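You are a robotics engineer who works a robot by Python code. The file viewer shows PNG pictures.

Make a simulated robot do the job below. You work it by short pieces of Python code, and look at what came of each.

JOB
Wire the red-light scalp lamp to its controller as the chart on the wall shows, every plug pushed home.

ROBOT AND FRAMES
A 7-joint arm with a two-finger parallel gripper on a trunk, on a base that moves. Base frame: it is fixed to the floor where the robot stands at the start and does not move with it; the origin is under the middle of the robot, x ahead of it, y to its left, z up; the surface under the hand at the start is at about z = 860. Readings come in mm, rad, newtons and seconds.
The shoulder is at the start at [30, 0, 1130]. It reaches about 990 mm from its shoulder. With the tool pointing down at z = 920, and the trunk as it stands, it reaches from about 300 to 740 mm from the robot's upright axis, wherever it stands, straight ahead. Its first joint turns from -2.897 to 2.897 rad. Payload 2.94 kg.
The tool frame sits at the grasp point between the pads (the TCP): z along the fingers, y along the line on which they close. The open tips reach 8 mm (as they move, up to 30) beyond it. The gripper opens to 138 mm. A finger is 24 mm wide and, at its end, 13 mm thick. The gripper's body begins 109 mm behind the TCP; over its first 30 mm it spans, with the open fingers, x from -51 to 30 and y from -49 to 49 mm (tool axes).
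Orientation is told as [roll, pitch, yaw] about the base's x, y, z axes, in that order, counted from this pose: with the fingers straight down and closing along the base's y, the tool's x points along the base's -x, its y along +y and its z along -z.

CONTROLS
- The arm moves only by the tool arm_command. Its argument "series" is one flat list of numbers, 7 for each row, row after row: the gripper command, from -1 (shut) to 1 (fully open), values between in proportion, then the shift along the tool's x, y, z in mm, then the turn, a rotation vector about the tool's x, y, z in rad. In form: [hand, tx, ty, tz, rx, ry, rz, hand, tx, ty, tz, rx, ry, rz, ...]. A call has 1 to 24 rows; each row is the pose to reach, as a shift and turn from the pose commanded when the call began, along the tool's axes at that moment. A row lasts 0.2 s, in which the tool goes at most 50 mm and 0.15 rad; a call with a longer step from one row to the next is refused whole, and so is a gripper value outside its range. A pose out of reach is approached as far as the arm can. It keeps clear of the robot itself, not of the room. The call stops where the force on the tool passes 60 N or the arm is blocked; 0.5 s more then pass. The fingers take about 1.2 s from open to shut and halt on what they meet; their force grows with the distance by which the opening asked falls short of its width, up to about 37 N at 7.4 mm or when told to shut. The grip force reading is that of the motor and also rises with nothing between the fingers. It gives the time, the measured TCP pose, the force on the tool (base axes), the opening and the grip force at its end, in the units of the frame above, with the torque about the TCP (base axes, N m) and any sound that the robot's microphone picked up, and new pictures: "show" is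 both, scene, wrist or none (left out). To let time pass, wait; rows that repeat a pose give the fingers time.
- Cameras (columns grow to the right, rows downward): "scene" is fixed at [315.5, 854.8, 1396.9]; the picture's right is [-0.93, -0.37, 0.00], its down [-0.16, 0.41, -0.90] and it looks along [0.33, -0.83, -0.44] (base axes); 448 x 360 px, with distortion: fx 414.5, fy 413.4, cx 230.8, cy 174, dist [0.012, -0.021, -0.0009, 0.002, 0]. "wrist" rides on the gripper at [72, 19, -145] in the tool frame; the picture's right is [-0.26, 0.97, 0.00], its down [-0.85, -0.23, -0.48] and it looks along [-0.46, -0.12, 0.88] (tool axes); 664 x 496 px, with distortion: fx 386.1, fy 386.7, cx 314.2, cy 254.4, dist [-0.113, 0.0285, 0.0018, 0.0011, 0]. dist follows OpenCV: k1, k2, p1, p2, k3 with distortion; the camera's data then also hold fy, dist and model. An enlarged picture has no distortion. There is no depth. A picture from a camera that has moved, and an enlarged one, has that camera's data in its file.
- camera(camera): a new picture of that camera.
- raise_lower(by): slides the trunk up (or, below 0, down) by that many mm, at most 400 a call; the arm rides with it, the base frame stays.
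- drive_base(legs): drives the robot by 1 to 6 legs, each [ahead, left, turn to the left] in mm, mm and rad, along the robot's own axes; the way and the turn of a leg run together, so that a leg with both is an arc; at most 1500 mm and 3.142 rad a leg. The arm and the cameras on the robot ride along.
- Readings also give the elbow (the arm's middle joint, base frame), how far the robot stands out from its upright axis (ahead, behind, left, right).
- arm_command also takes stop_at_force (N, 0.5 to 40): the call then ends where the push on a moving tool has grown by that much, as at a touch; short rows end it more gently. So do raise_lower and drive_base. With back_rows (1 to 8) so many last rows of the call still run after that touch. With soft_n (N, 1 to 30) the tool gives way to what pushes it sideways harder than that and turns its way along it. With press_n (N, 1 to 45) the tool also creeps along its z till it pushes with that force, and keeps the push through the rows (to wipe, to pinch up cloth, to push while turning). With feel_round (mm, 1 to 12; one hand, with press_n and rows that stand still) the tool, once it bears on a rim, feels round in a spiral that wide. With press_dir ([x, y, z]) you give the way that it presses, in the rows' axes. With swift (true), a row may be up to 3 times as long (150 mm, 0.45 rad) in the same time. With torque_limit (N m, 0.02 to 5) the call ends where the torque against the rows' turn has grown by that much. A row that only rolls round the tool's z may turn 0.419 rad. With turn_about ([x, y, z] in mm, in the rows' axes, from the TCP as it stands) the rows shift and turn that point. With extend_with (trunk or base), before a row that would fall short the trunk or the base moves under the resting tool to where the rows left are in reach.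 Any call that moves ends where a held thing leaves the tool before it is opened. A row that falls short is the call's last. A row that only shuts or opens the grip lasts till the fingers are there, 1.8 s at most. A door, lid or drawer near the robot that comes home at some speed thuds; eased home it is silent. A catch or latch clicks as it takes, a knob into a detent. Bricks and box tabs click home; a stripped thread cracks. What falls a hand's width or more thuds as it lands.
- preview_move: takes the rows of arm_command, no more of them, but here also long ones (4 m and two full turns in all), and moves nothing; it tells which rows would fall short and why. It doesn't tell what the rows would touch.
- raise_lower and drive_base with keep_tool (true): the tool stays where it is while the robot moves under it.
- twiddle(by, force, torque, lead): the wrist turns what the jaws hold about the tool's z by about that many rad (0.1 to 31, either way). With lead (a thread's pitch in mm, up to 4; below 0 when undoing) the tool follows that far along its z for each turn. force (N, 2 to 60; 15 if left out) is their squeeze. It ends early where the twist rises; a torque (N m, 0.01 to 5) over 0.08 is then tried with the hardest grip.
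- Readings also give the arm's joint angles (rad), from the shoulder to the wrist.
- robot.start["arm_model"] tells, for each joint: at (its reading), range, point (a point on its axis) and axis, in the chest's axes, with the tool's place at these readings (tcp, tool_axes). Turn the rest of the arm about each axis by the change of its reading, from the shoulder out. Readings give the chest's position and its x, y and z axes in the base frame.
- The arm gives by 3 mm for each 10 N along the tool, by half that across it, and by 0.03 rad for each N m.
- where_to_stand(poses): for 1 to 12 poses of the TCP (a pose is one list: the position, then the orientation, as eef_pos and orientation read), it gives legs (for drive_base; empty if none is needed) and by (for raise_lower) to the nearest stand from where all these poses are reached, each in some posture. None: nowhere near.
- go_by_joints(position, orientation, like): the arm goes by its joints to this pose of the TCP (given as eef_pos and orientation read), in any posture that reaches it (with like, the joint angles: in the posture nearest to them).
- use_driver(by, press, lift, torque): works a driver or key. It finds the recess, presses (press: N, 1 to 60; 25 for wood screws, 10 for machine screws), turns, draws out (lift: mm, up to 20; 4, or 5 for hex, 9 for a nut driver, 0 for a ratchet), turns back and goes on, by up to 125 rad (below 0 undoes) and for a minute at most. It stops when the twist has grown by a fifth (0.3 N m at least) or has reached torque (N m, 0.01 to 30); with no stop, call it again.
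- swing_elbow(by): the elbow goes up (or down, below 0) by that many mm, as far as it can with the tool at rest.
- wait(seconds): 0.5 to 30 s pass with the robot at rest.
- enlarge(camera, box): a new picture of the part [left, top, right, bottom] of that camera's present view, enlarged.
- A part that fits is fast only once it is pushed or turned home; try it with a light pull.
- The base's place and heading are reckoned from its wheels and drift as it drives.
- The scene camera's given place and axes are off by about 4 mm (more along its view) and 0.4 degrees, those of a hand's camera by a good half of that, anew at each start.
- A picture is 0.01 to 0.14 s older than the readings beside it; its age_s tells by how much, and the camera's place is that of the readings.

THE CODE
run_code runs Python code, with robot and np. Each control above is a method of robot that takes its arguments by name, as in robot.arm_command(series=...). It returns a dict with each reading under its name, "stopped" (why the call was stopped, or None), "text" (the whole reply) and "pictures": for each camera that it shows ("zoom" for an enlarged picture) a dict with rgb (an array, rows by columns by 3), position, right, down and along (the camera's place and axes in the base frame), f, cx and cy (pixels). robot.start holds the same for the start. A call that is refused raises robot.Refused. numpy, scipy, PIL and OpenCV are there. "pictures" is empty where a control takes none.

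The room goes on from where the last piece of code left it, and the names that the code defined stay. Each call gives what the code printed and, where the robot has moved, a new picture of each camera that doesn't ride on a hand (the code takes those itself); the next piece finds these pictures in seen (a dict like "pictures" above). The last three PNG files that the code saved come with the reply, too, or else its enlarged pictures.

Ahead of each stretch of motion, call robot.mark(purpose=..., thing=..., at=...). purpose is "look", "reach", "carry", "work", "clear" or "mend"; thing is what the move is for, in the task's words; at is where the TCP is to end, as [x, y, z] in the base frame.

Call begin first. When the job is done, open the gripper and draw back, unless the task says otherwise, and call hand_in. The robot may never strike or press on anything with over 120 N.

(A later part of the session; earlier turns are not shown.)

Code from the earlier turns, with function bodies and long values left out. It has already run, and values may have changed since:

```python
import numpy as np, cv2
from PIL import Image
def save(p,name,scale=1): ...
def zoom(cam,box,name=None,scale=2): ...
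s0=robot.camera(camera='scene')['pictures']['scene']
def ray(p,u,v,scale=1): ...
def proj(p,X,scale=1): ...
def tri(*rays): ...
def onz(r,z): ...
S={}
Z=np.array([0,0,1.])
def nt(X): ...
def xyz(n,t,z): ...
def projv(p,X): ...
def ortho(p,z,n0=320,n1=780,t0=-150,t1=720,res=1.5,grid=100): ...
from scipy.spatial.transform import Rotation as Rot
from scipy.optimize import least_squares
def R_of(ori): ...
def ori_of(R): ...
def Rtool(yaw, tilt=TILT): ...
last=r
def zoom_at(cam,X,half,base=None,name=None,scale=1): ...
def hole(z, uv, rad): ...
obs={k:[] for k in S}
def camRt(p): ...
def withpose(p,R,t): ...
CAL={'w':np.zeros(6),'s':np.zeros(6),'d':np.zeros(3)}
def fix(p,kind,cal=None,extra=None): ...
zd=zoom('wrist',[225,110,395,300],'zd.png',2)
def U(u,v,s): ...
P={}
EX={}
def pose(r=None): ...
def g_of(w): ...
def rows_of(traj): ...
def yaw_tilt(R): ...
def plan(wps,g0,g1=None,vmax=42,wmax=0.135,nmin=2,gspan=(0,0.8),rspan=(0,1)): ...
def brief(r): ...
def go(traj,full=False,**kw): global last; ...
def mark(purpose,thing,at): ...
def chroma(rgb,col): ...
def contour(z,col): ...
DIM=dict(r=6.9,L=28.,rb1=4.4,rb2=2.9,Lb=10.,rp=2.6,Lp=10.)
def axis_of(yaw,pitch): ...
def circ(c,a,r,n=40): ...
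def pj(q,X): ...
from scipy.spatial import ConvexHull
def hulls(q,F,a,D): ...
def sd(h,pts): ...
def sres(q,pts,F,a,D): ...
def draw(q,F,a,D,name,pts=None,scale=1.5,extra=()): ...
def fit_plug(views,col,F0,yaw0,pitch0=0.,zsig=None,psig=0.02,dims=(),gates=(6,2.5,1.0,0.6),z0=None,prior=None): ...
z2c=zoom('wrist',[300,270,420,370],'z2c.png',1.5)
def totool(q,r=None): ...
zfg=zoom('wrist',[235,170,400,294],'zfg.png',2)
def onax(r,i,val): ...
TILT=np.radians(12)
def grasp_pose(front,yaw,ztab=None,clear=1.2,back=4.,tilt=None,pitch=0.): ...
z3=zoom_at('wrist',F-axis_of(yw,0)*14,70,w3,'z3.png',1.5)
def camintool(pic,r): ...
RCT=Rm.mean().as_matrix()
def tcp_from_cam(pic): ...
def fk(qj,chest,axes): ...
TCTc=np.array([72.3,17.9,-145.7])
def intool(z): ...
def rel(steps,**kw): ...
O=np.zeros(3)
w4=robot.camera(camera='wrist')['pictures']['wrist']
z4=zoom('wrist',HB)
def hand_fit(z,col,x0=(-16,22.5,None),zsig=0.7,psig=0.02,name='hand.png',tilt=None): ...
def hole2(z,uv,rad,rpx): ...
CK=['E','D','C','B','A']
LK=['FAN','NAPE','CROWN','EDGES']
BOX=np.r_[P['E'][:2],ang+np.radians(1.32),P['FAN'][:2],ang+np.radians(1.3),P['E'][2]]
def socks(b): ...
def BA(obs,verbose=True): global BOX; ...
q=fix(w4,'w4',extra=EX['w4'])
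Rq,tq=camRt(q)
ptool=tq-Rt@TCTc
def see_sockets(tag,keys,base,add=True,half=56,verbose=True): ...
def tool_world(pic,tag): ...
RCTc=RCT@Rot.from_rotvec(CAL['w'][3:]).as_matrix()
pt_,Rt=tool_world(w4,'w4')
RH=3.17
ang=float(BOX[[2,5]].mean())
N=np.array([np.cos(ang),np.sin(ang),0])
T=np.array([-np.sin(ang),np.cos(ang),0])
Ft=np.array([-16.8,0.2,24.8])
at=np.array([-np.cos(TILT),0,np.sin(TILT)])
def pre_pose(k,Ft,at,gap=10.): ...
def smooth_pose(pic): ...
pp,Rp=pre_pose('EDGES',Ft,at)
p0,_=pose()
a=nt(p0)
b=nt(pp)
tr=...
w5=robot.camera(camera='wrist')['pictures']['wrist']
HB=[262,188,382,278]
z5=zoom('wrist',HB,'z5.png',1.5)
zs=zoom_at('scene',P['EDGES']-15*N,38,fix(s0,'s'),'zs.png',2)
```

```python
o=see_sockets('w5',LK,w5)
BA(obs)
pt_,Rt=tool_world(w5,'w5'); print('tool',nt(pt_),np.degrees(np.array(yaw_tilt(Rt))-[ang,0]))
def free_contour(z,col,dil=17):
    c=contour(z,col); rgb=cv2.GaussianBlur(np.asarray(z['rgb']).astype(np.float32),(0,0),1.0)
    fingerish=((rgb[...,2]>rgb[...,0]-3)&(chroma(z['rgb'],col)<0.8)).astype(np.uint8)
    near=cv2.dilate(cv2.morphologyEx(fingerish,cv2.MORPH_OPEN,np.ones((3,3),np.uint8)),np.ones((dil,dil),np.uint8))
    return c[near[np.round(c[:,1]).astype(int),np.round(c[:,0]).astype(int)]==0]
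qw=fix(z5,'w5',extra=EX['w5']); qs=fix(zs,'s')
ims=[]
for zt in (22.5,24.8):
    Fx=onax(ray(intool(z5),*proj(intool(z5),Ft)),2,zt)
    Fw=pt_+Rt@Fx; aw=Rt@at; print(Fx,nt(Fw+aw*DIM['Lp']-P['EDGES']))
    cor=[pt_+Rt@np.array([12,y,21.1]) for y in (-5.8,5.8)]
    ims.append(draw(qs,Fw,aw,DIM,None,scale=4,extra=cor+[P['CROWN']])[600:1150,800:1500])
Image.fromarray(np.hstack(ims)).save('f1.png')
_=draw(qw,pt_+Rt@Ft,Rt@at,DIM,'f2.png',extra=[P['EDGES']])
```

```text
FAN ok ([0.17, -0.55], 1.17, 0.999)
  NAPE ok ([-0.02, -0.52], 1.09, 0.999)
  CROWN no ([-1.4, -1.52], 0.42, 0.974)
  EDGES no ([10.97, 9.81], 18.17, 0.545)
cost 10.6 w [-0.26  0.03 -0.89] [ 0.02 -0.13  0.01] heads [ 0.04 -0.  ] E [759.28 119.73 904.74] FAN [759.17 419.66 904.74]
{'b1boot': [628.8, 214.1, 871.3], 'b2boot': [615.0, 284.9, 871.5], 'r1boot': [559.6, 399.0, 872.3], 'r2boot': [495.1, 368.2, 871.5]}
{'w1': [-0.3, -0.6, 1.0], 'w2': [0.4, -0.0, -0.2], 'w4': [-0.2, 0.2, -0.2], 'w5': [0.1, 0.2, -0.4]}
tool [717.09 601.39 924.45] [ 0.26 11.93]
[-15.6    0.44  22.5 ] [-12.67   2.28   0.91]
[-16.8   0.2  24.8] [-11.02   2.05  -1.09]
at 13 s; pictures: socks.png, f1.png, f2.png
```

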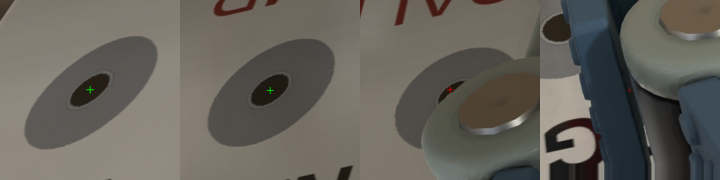

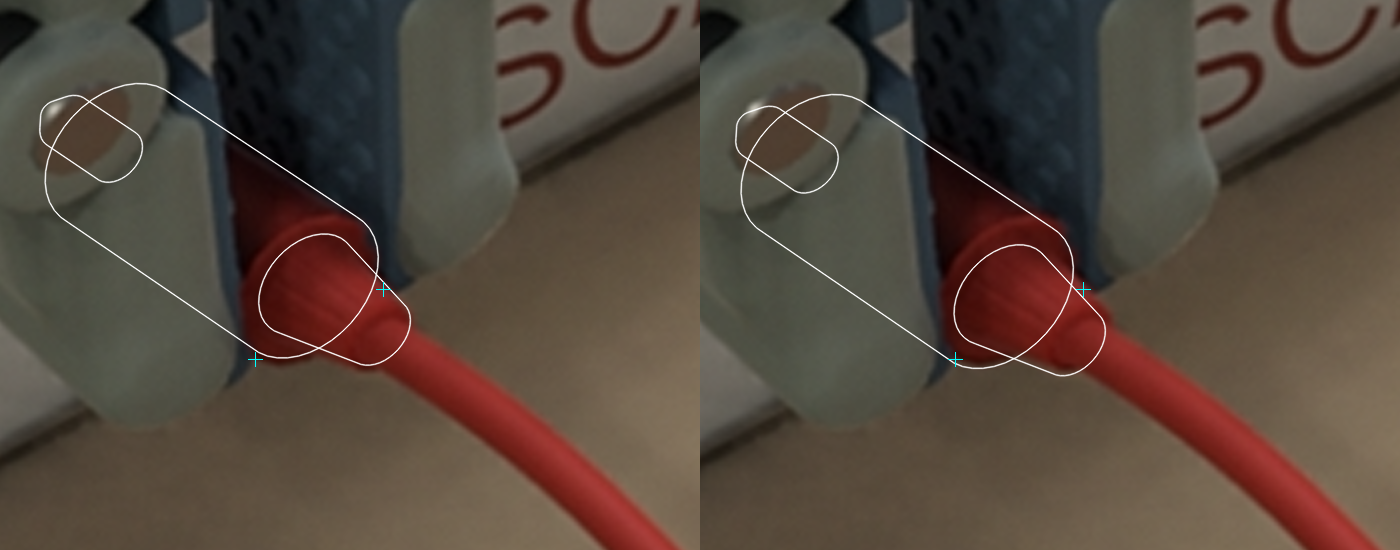

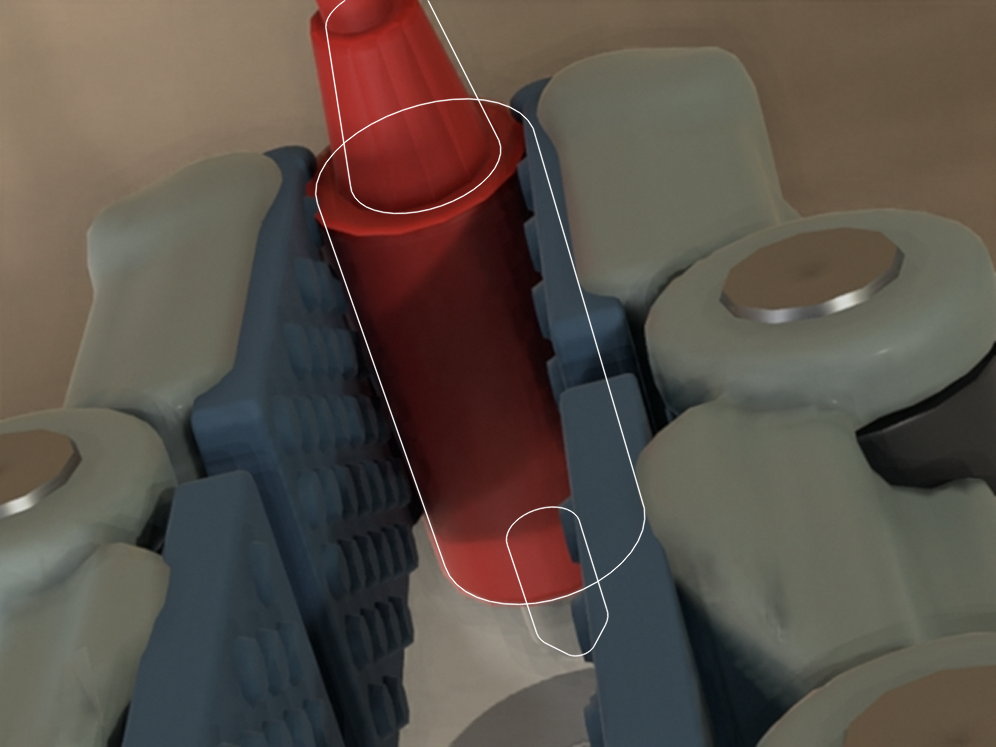

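```python
def joint_hand(zw,tag,zs_,col,x0,zsig=1.5,psig=0.03,name='f1.png',sw=1.0):
    pt_,Rt=tool_world(zw,tag); qw=fix(zw,tag,extra=EX.get(tag)); V=[qw]; cs=[free_contour(zw,col)]; sg=[0.12]
    if zs_ is not None: V.append(fix(zs_,'s')); cs.append(contour(zs_,col)); sg.append(0.25/sw)
    x=np.array(x0,float); xp=x.copy()   # x,y,z,pitch,yaw
    def tl(x): return x[:3],np.array([-np.cos(x[3])*np.cos(x[4]),np.sin(x[4]),np.sin(x[3])*np.cos(x[4])])
    def un(x): a,b=tl(x); return pt_+Rt@a,Rt@b,DIM
    for gate in (2.5,1.5,0.8,0.6):
        sel=[]
        for q,c in zip(V,cs):
            s=c[np.abs(sres(q,c,*un(x)))<gate]; sel.append(s[::max(1,len(s)//300)])
        def f(x):
            rho=np.concatenate([sres(q,s,*un(x))/g*np.sqrt(20/max(len(s),20)) for q,s,g in zip(V,sel,sg)]); k=gate*0.5
            rho=np.sign(rho)*k*np.sqrt(2*(np.sqrt(1+(rho/k)**2)-1))
            return np.r_[rho,(x[2]-xp[2])/zsig,(x[3]-xp[3])/psig,x[1]/0.5,x[4]/0.015]
        x=least_squares(f,x,x_scale=[1,1,1,.05,.05],max_nfev=25).x
    print('in hand',x[:3],'pitch,yaw',np.degrees(x[3:]),[round(float(np.sqrt(np.mean(sres(q,s,*un(x))**2))),2) if len(s) else None for q,s in zip(V,sel)],[len(s) for s in sel])
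    ims=[draw(qw,*un(x),None,sel[0],scale=1.3)[:,200:700]]
    if zs_ is not None:
        im=draw(V[1],*un(x),None,sel[1],scale=4); c=proj(V[1],un(x)[0]-20*un(x)[1],4)
        ims.append(cv2.getRectSubPix(im,(700,ims[0].shape[0]),tuple(map(float,c))))
    Image.fromarray(np.hstack(ims)).save(name)
    return (*tl(x),pt_,Rt)
HB=[250,172,394,280]
z5=zoom('wrist',HB)
Ft,at,pt_,Rt=joint_hand(z5,'w5',zs,'red',[-16.5,-0.2,24,TILT,0])
tip=pt_+Rt@(Ft+at*DIM['Lp']); print('tip - socket',nt(tip-P['EDGES']),'axis',nt(Rt@at))
```

```text
in hand [-16.44   0.38  24.18] pitch,yaw [11.2   1.41] [0.2, 0.25] [337, 211]
tip - socket [-11.5    2.46  -0.43] axis [1.   0.03 0.01]
at 13 s; pictures: f1.png
```

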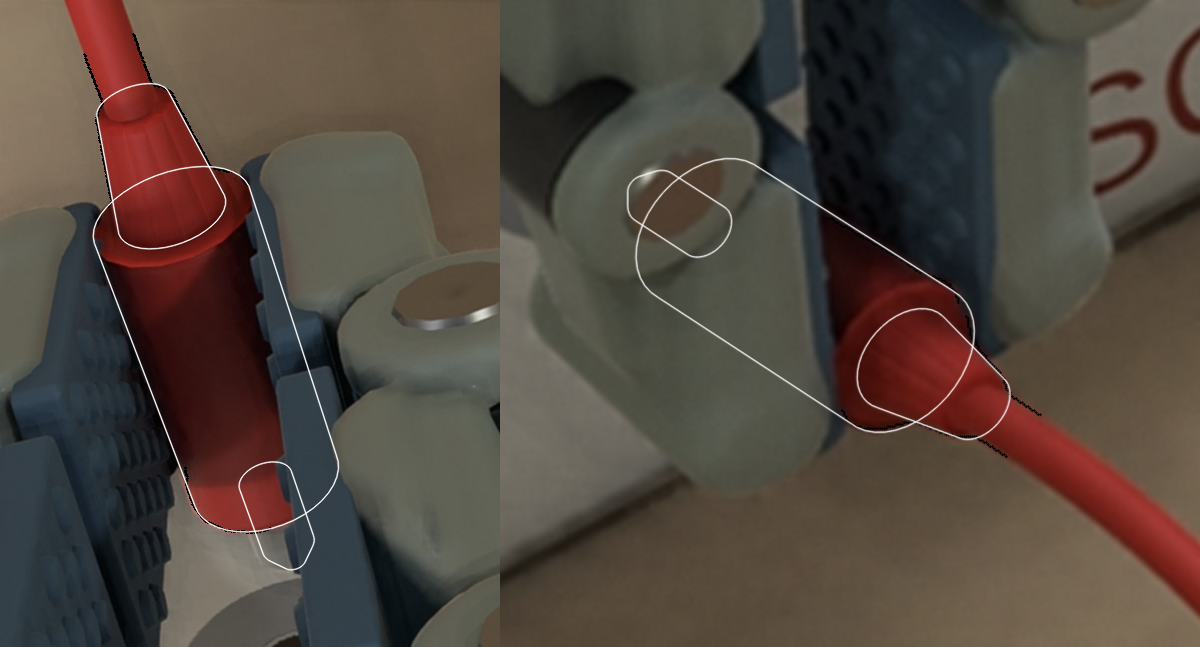

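```python
c=-2.2*T+0.4*Z
steps=[(-1,c*0.7+3.5*N,O),(-1,c+7*N,O)]+[(-1,c+d*N,O) for d in (9.5,11.5,13.5,15.5,17.5,19.5,21,22.5)]
mark('work','red lead plug into EDGES',pose()[0]+c+21*N)
r=rel(steps,stop_at_force=10,full=True)
def check(tag,k,keys,col,name='w.png'):
    w=robot.camera(camera='wrist')['pictures']['wrist']
    see_sockets(tag,keys,w,verbose=False); BA(obs,False)
    p,R=tool_world(w,tag); print('front - socket (as held)',nt(p+R@Ft-P[k]),'views',[o[0] for kk in keys for o in obs[kk] if o[0]==tag])
    z=zoom('wrist',HB); draw(intool(z),Ft,at,DIM,name,extra=[R.T@(P[k]-p)])
    return w,z
w6,z6=check('w6','EDGES',LK,'red')
zs=zoom_at('scene',P['EDGES']-15*N,38,fix(s0,'s'),'zs.png',2)
```

```text
t 15.8 stop stopped in row 10: the force on the tool changed by as much as was asked; the commanded pose now lies on the row's line, as far along as the tool got nt [732.76 597.09 925.3 ] yaw/tilt [ 0.33 11.29] F(ntz) [-1.28  0.9   1.5 ] tq [0.03, 0.01, 0.05] w 12.7 gf 37.2
time: 15.8
eef_pos: [863.4, 384.7, 925.3]
orientation: [0.001, -0.197, -0.259]
ft_force: [-1.0, 1.2, 1.5]
ft_torque: [0.03, 0.01, 0.05]
width: 12.7
grasp_force: 37.2
joint angles: [-0.487, 1.063, -0.126, 0.852, 0.038, 1.049, 0.396]
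elbow: [471.9, 358.9, 1277.0]
joints allow a turn about the tool's z of: [2.793, -3.665]
trunk travel left (down, up): [-350.0, 103.0]
robot x, y, heading: [121.2, 307.2, -0.283]
stands out: [719.0, 283.0, 333.0, 283.0]
chest position: [118.3, 304.1, 1130.4]
chest axes: [[0.9603, -0.2791, 0.0004], [0.2791, 0.9603, 0.0], [-0.0004, 0.0002, 1.0]]
stopped in row 10: the force on the tool changed by as much as was asked; the commanded pose now lies on the row's line, as far along as the tool got
front - socket (as held) [-5.13  0.05  0.96] views ['w6', 'w6']
at 16 s; pictures: scene, socks.png, w.png, zs.png
```

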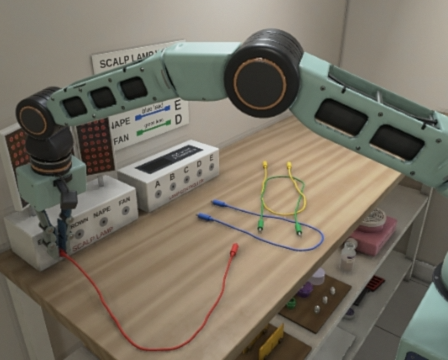

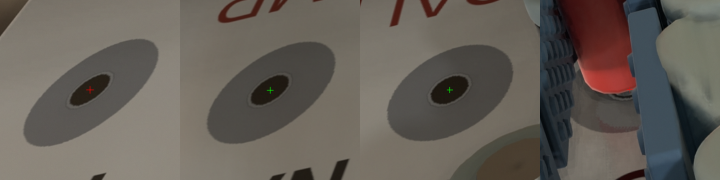

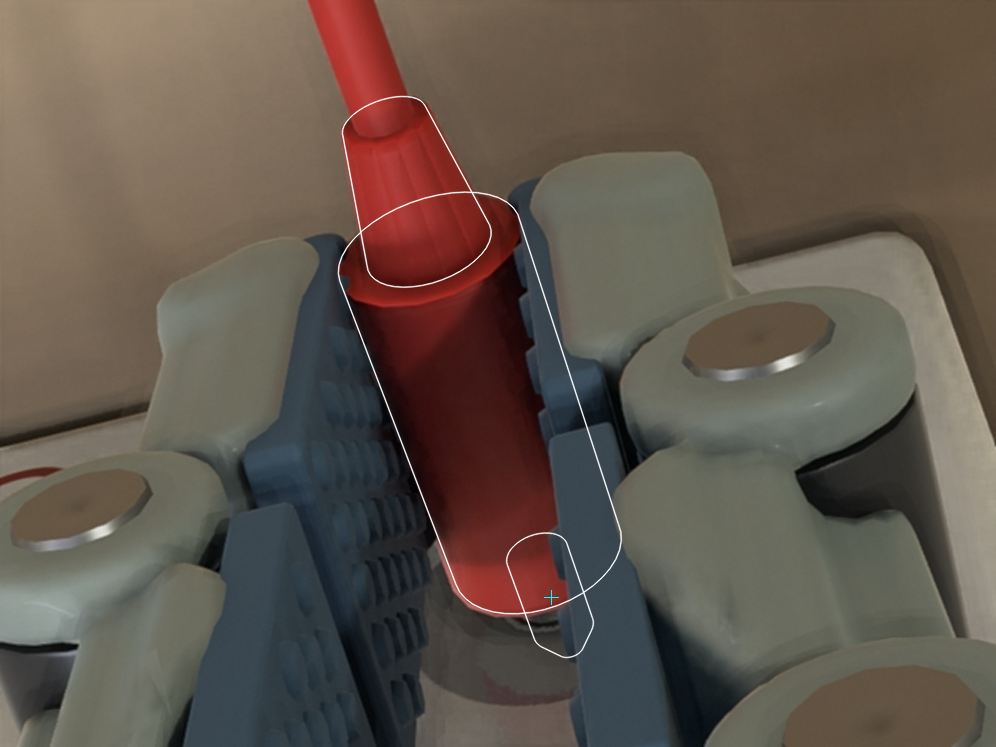

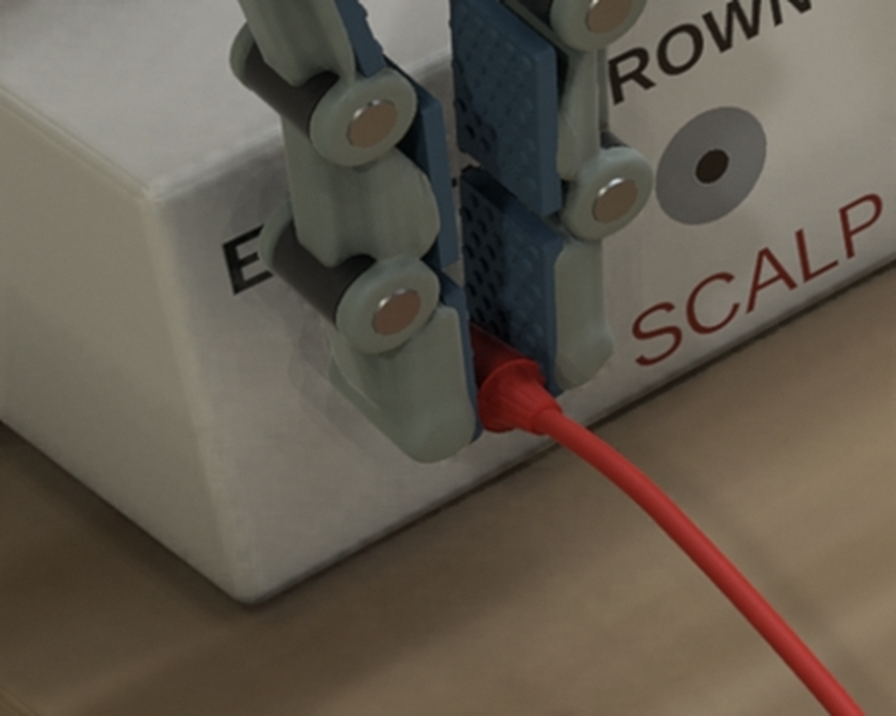

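```python
p,R=pose(); pd=[float(x) for x in R.T@N]
mark('work','red lead plug into EDGES',p+5*N)
r=rel([(-1,O,O)]*5,press_n=20,press_dir=pd,full=True)
w7,z7=check('w7','EDGES',LK,'red')
zs=zoom_at('scene',P['EDGES']-15*N,38,fix(s0,'s'),'zs.png',2)
```

```text
t 17.0 stop None nt [737.49 597.23 925.4 ] yaw/tilt [ 0.28 11.06] F(ntz) [-18.02  -0.43   4.6 ] tq [0.15, 0.33, -0.03] w 12.3 gf 37.2
time: 17.0
eef_pos: [868.0, 383.6, 925.4]
orientation: [0.002, -0.193, -0.26]
ft_force: [-17.5, 4.3, 4.6]
mean force: [-10.71, 3.28, 2.32]
ft_torque: [0.15, 0.33, -0.03]
width: 12.3
grasp_force: 37.2
joint angles: [-0.478, 1.098, -0.124, 0.784, 0.04, 1.089, 0.393]
elbow: [478.8, 355.6, 1264.9]
joints allow a turn about the tool's z of: [2.793, -3.665]
trunk travel left (down, up): [-350.0, 103.0]
robot x, y, heading: [121.0, 307.2, -0.283]
stands out: [725.0, 283.0, 333.0, 283.0]
chest position: [117.0, 304.6, 1130.1]
chest axes: [[0.9603, -0.2789, 0.0024], [0.2789, 0.9603, 0.0003], [-0.0023, 0.0004, 1.0]]
heard: snap
front - socket (as held) [-0.7   0.19  0.99] views ['w7', 'w7']
at 17 s; pictures: scene, socks.png, w.png, zs.png
```

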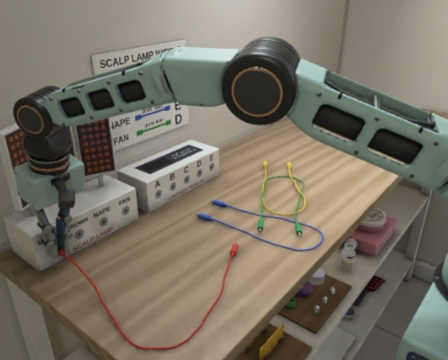

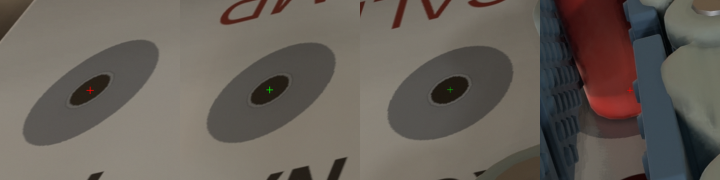

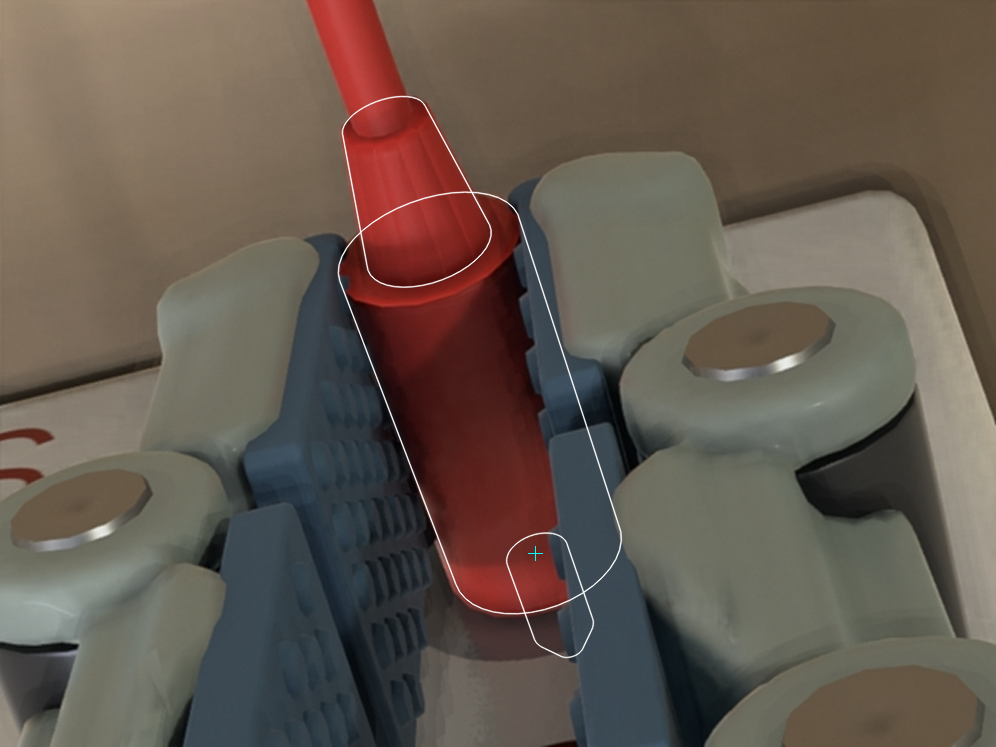

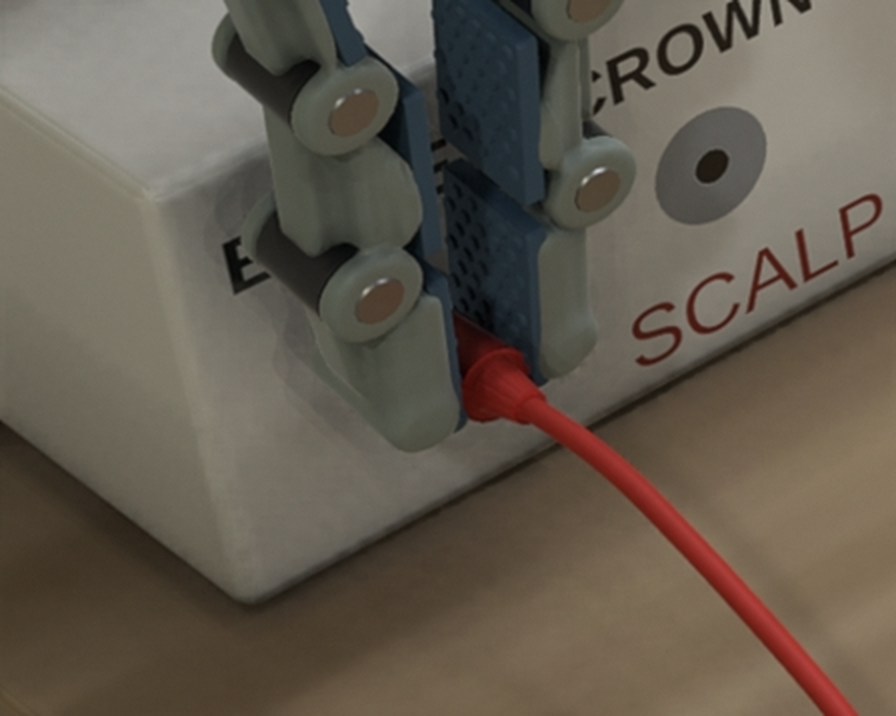

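```python
mark('work','red lead plug in EDGES, light pull',pose()[0]-1*N)
r=rel([(-1,-2.5*N,O),(-1,-4.5*N,O),(-1,-4.5*N,O),(-1,-4.5*N,O)],full=True)
```

```text
t 17.9 stop None nt [737.3  597.18 925.2 ] yaw/tilt [ 0.26 11.34] F(ntz) [-9.98  0.51  0.9 ] tq [0.08, 0.18, -0.04] w 12.3 gf 36.7
time: 17.9
eef_pos: [867.8, 383.6, 925.2]
orientation: [0.0, -0.198, -0.26]
ft_force: [-9.5, 3.1, 0.9]
mean force: [-8.58, 2.64, 1.22]
ft_torque: [0.08, 0.18, -0.04]
width: 12.3
grasp_force: 36.7
joint angles: [-0.483, 1.084, -0.126, 0.812, 0.038, 1.068, 0.394]
elbow: [476.2, 356.7, 1270.2]
joints allow a turn about the tool's z of: [2.793, -3.665]
trunk travel left (down, up): [-350.0, 103.0]
robot x, y, heading: [121.2, 307.2, -0.283]
stands out: [723.0, 283.0, 333.0, 283.0]
chest position: [119.5, 304.8, 1131.1]
chest axes: [[0.9603, -0.2791, 0.001], [0.2791, 0.9603, 0.0], [-0.001, 0.0003, 1.0]]
at 18 s; pictures: scene
```

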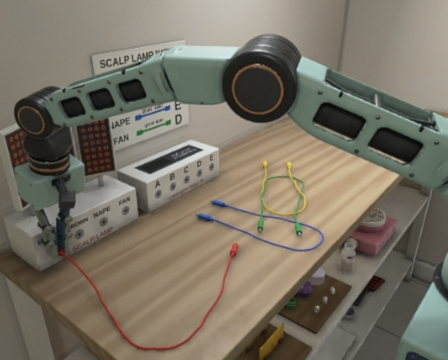

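```python
r=rel([(-1,-3.5*N,O),(-1,-6*N,O),(-1,-6*N,O),(-1,-6*N,O)],full=False); print(nt(r['mean force']))
w8,z8=check('w8','EDGES',LK,'red')
```

```text
t 18.8 stop None nt [737.5  597.96 924.8 ] yaw/tilt [ 0.34 12.09] F(ntz) [1.32 2.02 1.3 ] tq [0.02, -0.04, -0.01] w 12.3 gf 37.1
[0.57 1.06 1.23]
front - socket (as held) [-0.67  0.19  0.73] views ['w8', 'w8']
at 19 s; pictures: scene, socks.png, w.png
```

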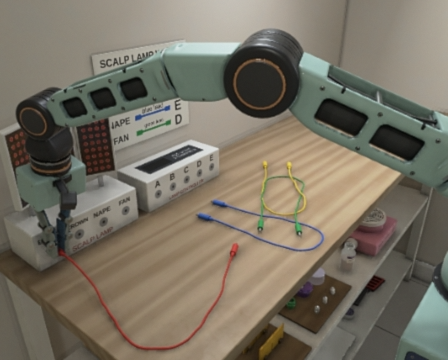

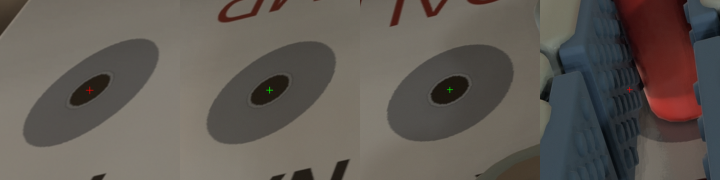

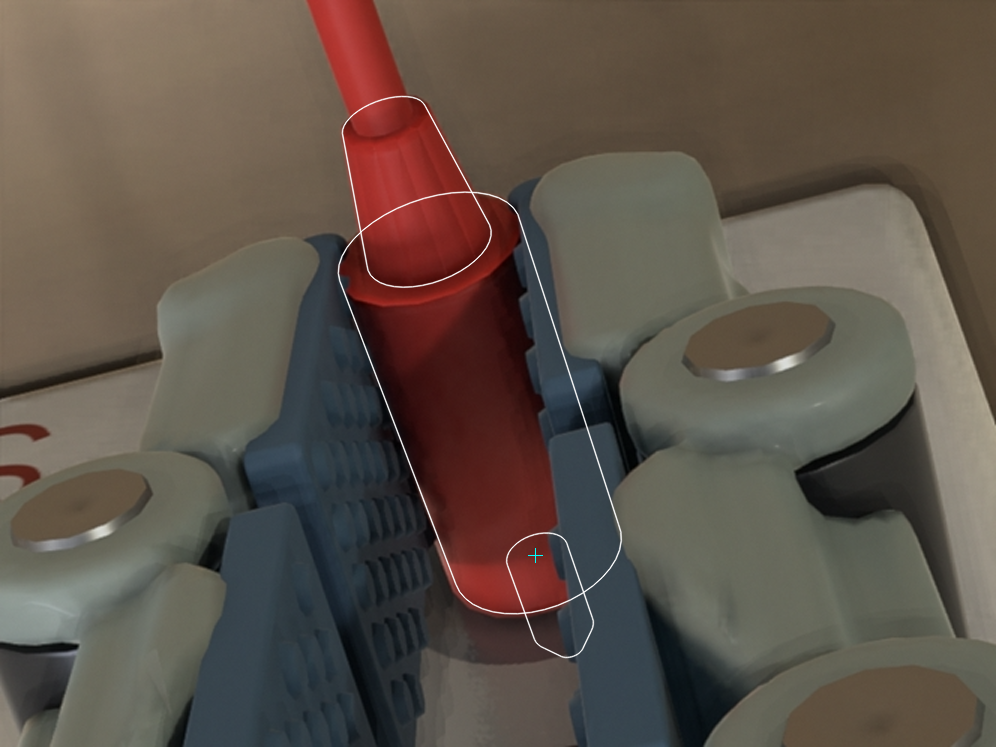

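```python
r=rel([(-1,-2*N,O),(-1,-2*N,O),(-1,-2*N,O)],full=False); print(nt(r['mean force']))
w9,z9=check('w9','EDGES',LK,'red')
sn=robot.camera(camera='scene')['pictures']['scene']
zs=zoom('scene',[140,170,330,322],'zs.png',2)
print('b1',nt(P['b1boot']))
```

```text
t 19.5 stop None nt [737.31 597.9  924.7 ] yaw/tilt [ 0.29 12.55] F(ntz) [ 7.35  2.72 -0.8 ] tq [0.04, -0.14, 0.07] w 12.3 gf 36.8
[ 8.19  2.14 -0.77]
front - socket (as held) [-1.08  0.27  0.9 ] views ['w9', 'w9']
b1 [628.67 213.98 871.04]
at 20 s; pictures: scene, socks.png, w.png, zs.png
```

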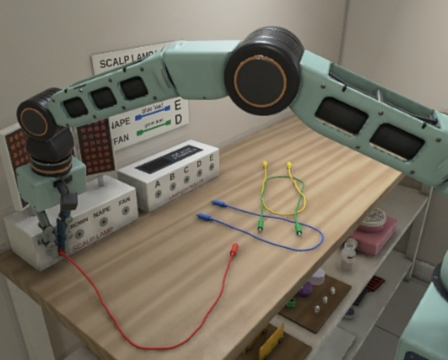

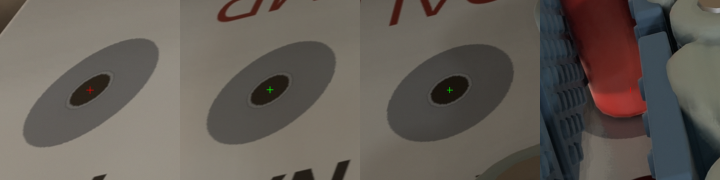

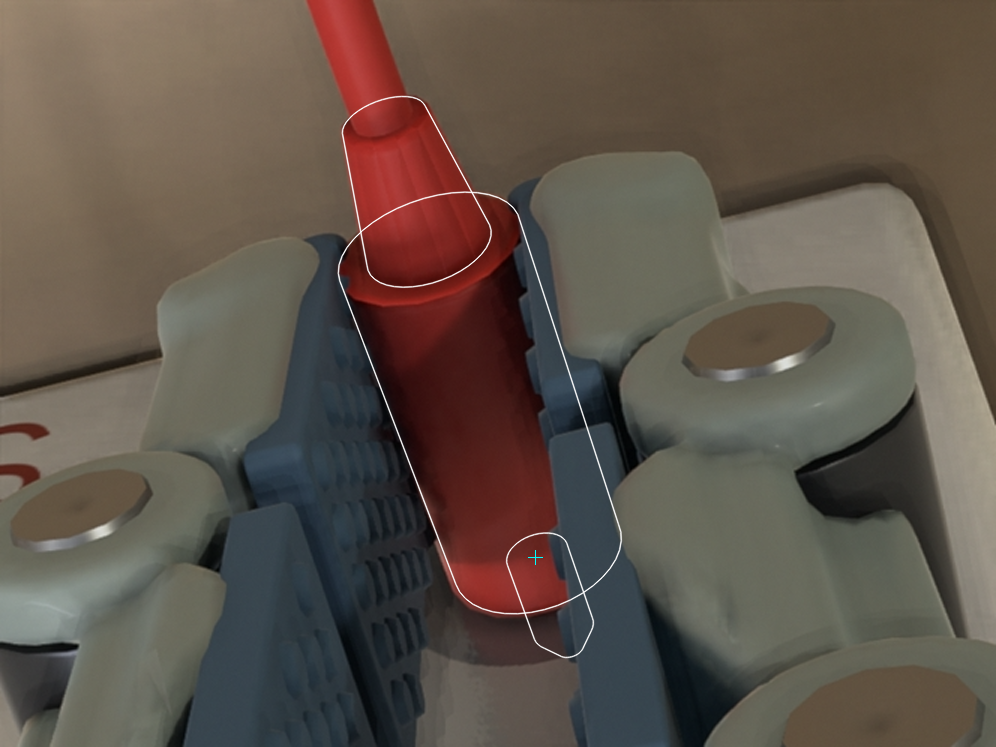

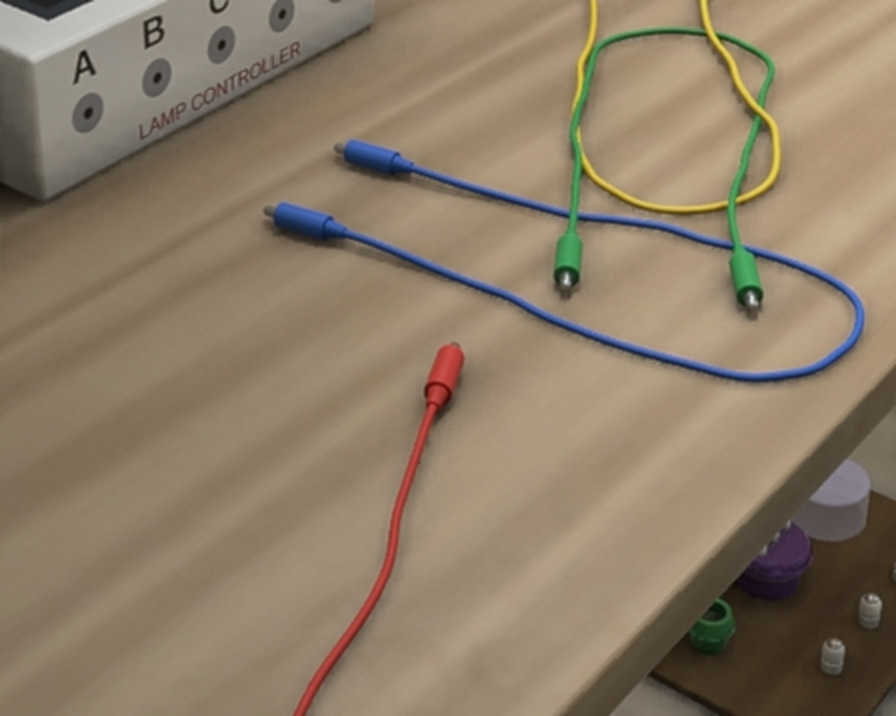

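```python
ZT=BOX[6]-40; ZP=ZT+6.3
def guess_plug(q,uv_front,uv_rear,s=1):
    a=onz(ray(q,*uv_front,s),ZP); b=onz(ray(q,*uv_rear,s),ZP); return a,np.arctan2(*(a-b)[1::-1])
qd=fix(zd,'w1',extra=EX['w1']); q2=fix(z2c,'w2',extra=EX['w2'])
Fb,yb=guess_plug(q2,(675,550),(452,560),1.5)
Fb1,yb1,_,_,sel=fit_plug([q2,qd],'blue',Fb,yb,zsig=1,psig=0.01,gates=(3,1.5,0.8))
LT=22.2
def hover_pose(F,yw,up=35,**kw):
    pg,Rg=grasp_pose(F,yw,clear=0.8,back=4.,**kw); return pg-up*Rg[:,2],Rg,pg
def release(thing,ease=2.):
    p0,R=pose(); mark('clear',thing,p0-32*R[:,2]-6*N); g=g_of(28)
    return rel([(g_of(20),ease*N,O),(g,ease*N,O),(g,ease*N-8*R[:,2]-1*N,O),(g,ease*N-32*R[:,2]-6*N,O)])
def leave_to(ph,Rh,mids=(),g1=None,ease=2.,**kw):
    """let go, rise and flow on to the next hover pose in one call"""
    global last
    p0,R=pose(); g=g_of(28); g1=g_of(32) if g1 is None else g1
    head=[(g_of(20),p0+ease*N,R),(g,p0+ease*N,R),(g,p0+ease*N-9*R[:,2]-1*N,R)]
    keep=last; last=dict(last); last['eef_pos']=list(head[-1][1])
    tr=plan([p0-36*R[:,2]-10*N]+list(mids)+[(ph,Rh)],g,g1,gspan=(0.2,0.8),**kw); last=keep
    return head+tr
smooth_pose(w9)
ph,Rh,pg=hover_pose(Fb1,yb1); print(nt(ph))
a=nt(pose()[0]); b=nt(ph)
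tr=leave_to(ph,Rh,[xyz(675,a[1]-90,985),xyz(b[0]+5,b[1]+50,965)],rspan=(0.12,0.92))
print(len(tr),robot.preview_move(series=rows_of(tr))['text'])
mark('clear','red lead plug',tr[3][1]); r=go(tr[:0]+tr[:4]) if False else None
mark('reach','blue lead plug',pg)
r=go(tr)
w10=robot.camera(camera='wrist')['pictures']['wrist']; save(w10,'w.png',1.5)
zs=zoom_at('scene',P['EDGES']-15*N,38,fix(s0,'s'),'zs.png',2)
```

```text
fit [665.61 220.32 871.05] yaw 9.09 pitch -0.72 {} rms [0.242, 0.384] [264, 284]
[638.33 215.95 923.66]
15 every row is in reach
t 23.1 stop None nt [632.1  212.59 924.5 ] yaw/tilt [ 8.86 11.46] F(ntz) [-0.15  0.17 -0.8 ] tq [-0.02, 0.0, 0.02] w 32.5 gf 0.0
at 23 s; pictures: scene, w.png, zs.png
```

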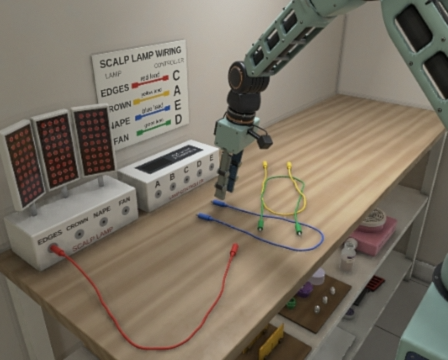

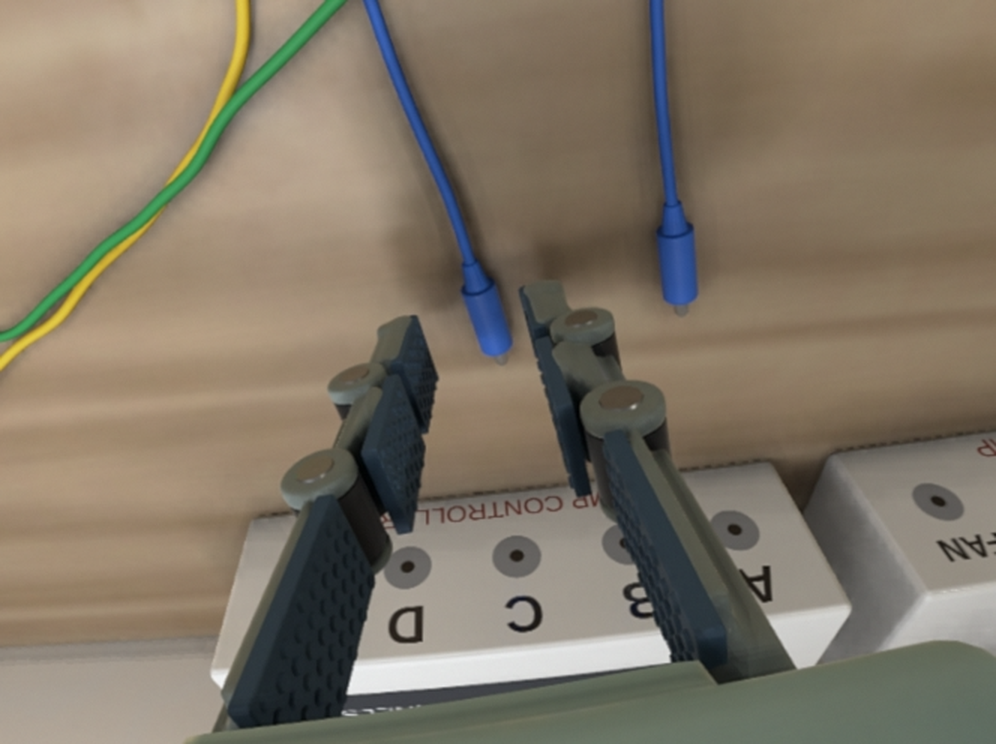

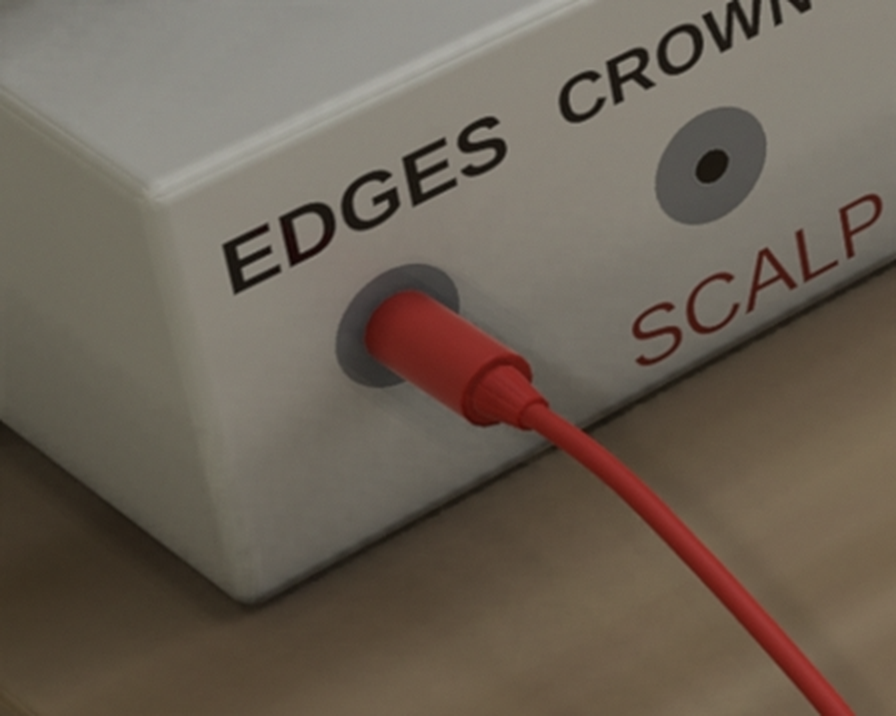

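```python
def localize(tag,w,keys=None):
    see_sockets(tag,keys or [k for k in CK+LK if k not in USED],w,verbose=False)
    n=[k for k in S for o in obs[k] if o[0]==tag]
    if n: BA(obs,False)
    p,R=tool_world(w,tag); pe,Re=pose()
    print('sockets',n,'tool',nt(p),'eef diff',nt(pe-p),'cam diff',nt(tcp_from_cam(w)[0]-p))
    if len(n)<2: p=(p+pe+CALOFF)/2
    Rm=Rot.from_matrix([R,R,Re]).mean().as_matrix()
    last['eef_pos']=list(p); last['orientation']=list(ori_of(Rm))
    return p,R
USED=['EDGES']; CALOFF=np.array([0.3,0,0.5])
def measure_plug(tag,w,col,F0,y0,pitch0=0.,psig=0.005,zsig=0.3,z0=None,others=()):
    z=zoom_at('wrist',F0-axis_of(y0,0)*16,60,fix(w,tag,extra=EX.get(tag)))
    q=fix(z,tag,extra=EX.get(tag)); p,R=tool_world(w,tag)
    q=withpose(q,camRt(q)[0],q['position']+pose()[0]-p)
    F,yw,pt,D,sel=fit_plug([q]+list(others),col,np.r_[F0[:2],ZP if z0 is None else z0],y0,pitch0,zsig=zsig,psig=psig,gates=(5,2.5,1.2,0.6))
    draw(q,F,axis_of(yw,pt),D,'f1.png',sel[0])
    return F,yw,pt,q
localize('w10',w10)
Fp,yp,pp_,qh=measure_plug('w10',w10,'blue',Fb1,yb1)
```

```text
sockets ['A', 'C', 'D', 'FAN'] tool [632.87 213.21 924.77] eef diff [-0.76 -0.63 -0.27] cam diff [-0.68 -0.51 -0.05]
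fit [665.28 220.22 870.7 ] yaw 9.72 pitch 0.16 {} rms [0.187] [288]
at 23 s; pictures: socks.png, f1.png
```

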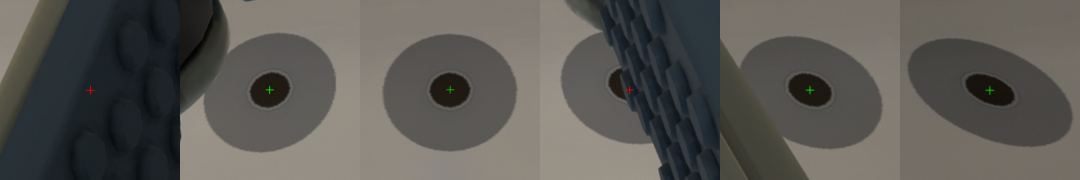

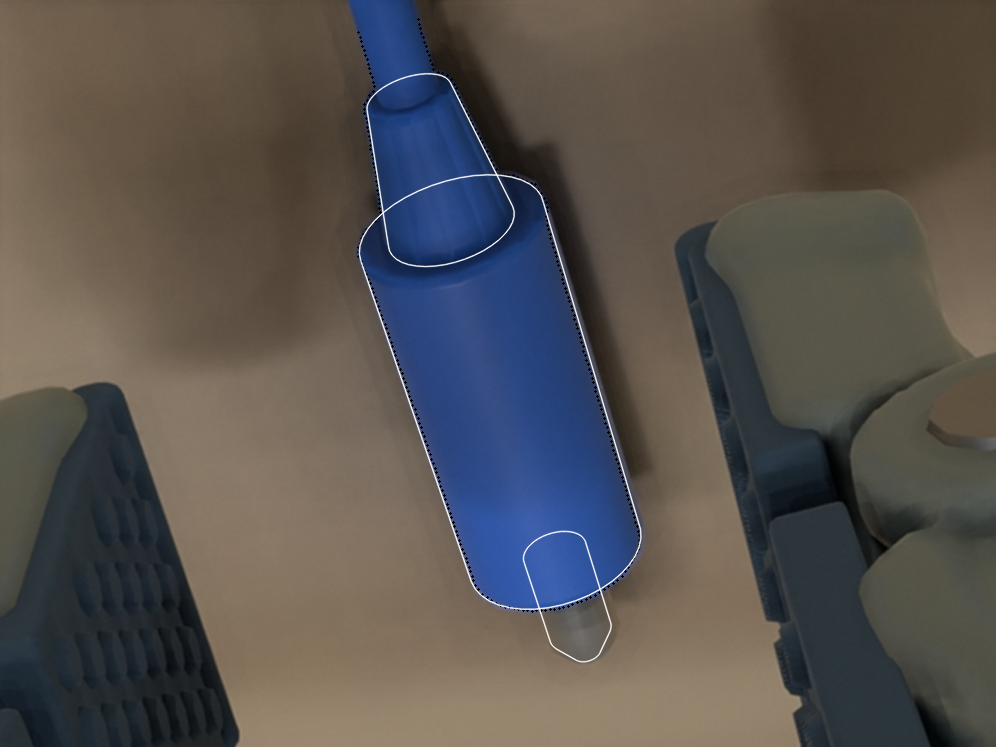

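```python
def descend(F,yw,thing,clear=0.8,back=4.,guard=True,w=26,tilt=None):
    pg,Rg=grasp_pose(F,yw,clear=clear,back=back,tilt=tilt); p0,R=pose(); g0=g_of(last['width']); g=g_of(w)
    mark('reach',thing,pg)
    side=(p0-pg)-((p0-pg)@Rg[:,2])*Rg[:,2]; up=-((p0-pg)@Rg[:,2])
    if guard:
        tr=[((g0+g)/2,pg-0.6*up*Rg[:,2]+0.25*side,Rg),(g,pg-7*Rg[:,2],Rg)]+[(g,pg-d*Rg[:,2],Rg) for d in (4,2,0.8,0)]
        return go(tr,stop_at_force=3)
    tr=[((g0+g)/2,pg-0.62*up*Rg[:,2]+0.2*side,Rg),(g,pg-0.25*up*Rg[:,2],Rg),(g,pg-2*Rg[:,2],Rg),(g,pg,Rg),(-1,pg,Rg)]
    return go(tr)
r=descend(Fp,yp,'blue lead plug')
if not r['stopped'] and abs(r['ft_force'][2])<2.5:
    r=rel([(-1,O,O)])
w11=robot.camera(camera='wrist')['pictures']['wrist']; save(w11,'w.png',1.5)
z11=zoom('wrist',HB,'z.png',1.5)
zs=zoom_at('scene',Fp+np.array([0,0,10]),38,fix(s0,'s'),'zs.png',2)
```

```text
t 25.6 stop stopped in row 6: the force on the tool changed by as much as was asked; the commanded pose now lies on the row's line, as far along as the tool got nt [643.98 218.08 891.5 ] yaw/tilt [ 9.85 11.92] F(ntz) [0.1  0.03 0.  ] tq [-0.02, -0.01, 0.01] w 26.4 gf 0.0
time: 25.6
eef_pos: [678.6, 42.1, 891.5]
orientation: [0.002, -0.208, -0.093]
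ft_force: [0.1, 0.0, 0.0]
ft_torque: [-0.02, -0.01, 0.01]
width: 26.4
grasp_force: 0.0
joint angles: [0.199, 0.717, -0.003, 1.632, 0.143, 0.604, -0.499]
elbow: [378.3, 175.3, 1378.5]
joints allow a turn about the tool's z of: [4.189, -3.316]
trunk travel left (down, up): [-350.0, 103.0]
robot x, y, heading: [121.1, 307.2, -0.283]
stands out: [638.0, 283.0, 283.0, 283.0]
chest position: [120.1, 305.1, 1129.3]
chest axes: [[0.9603, -0.2791, 0.0], [0.2791, 0.9603, 0.0], [0.0, 0.0, 1.0]]
stopped in row 6: the force on the tool changed by as much as was asked; the commanded pose now lies on the row's line, as far along as the tool got
at 26 s; pictures: scene, w.png, z.png, zs.png
```

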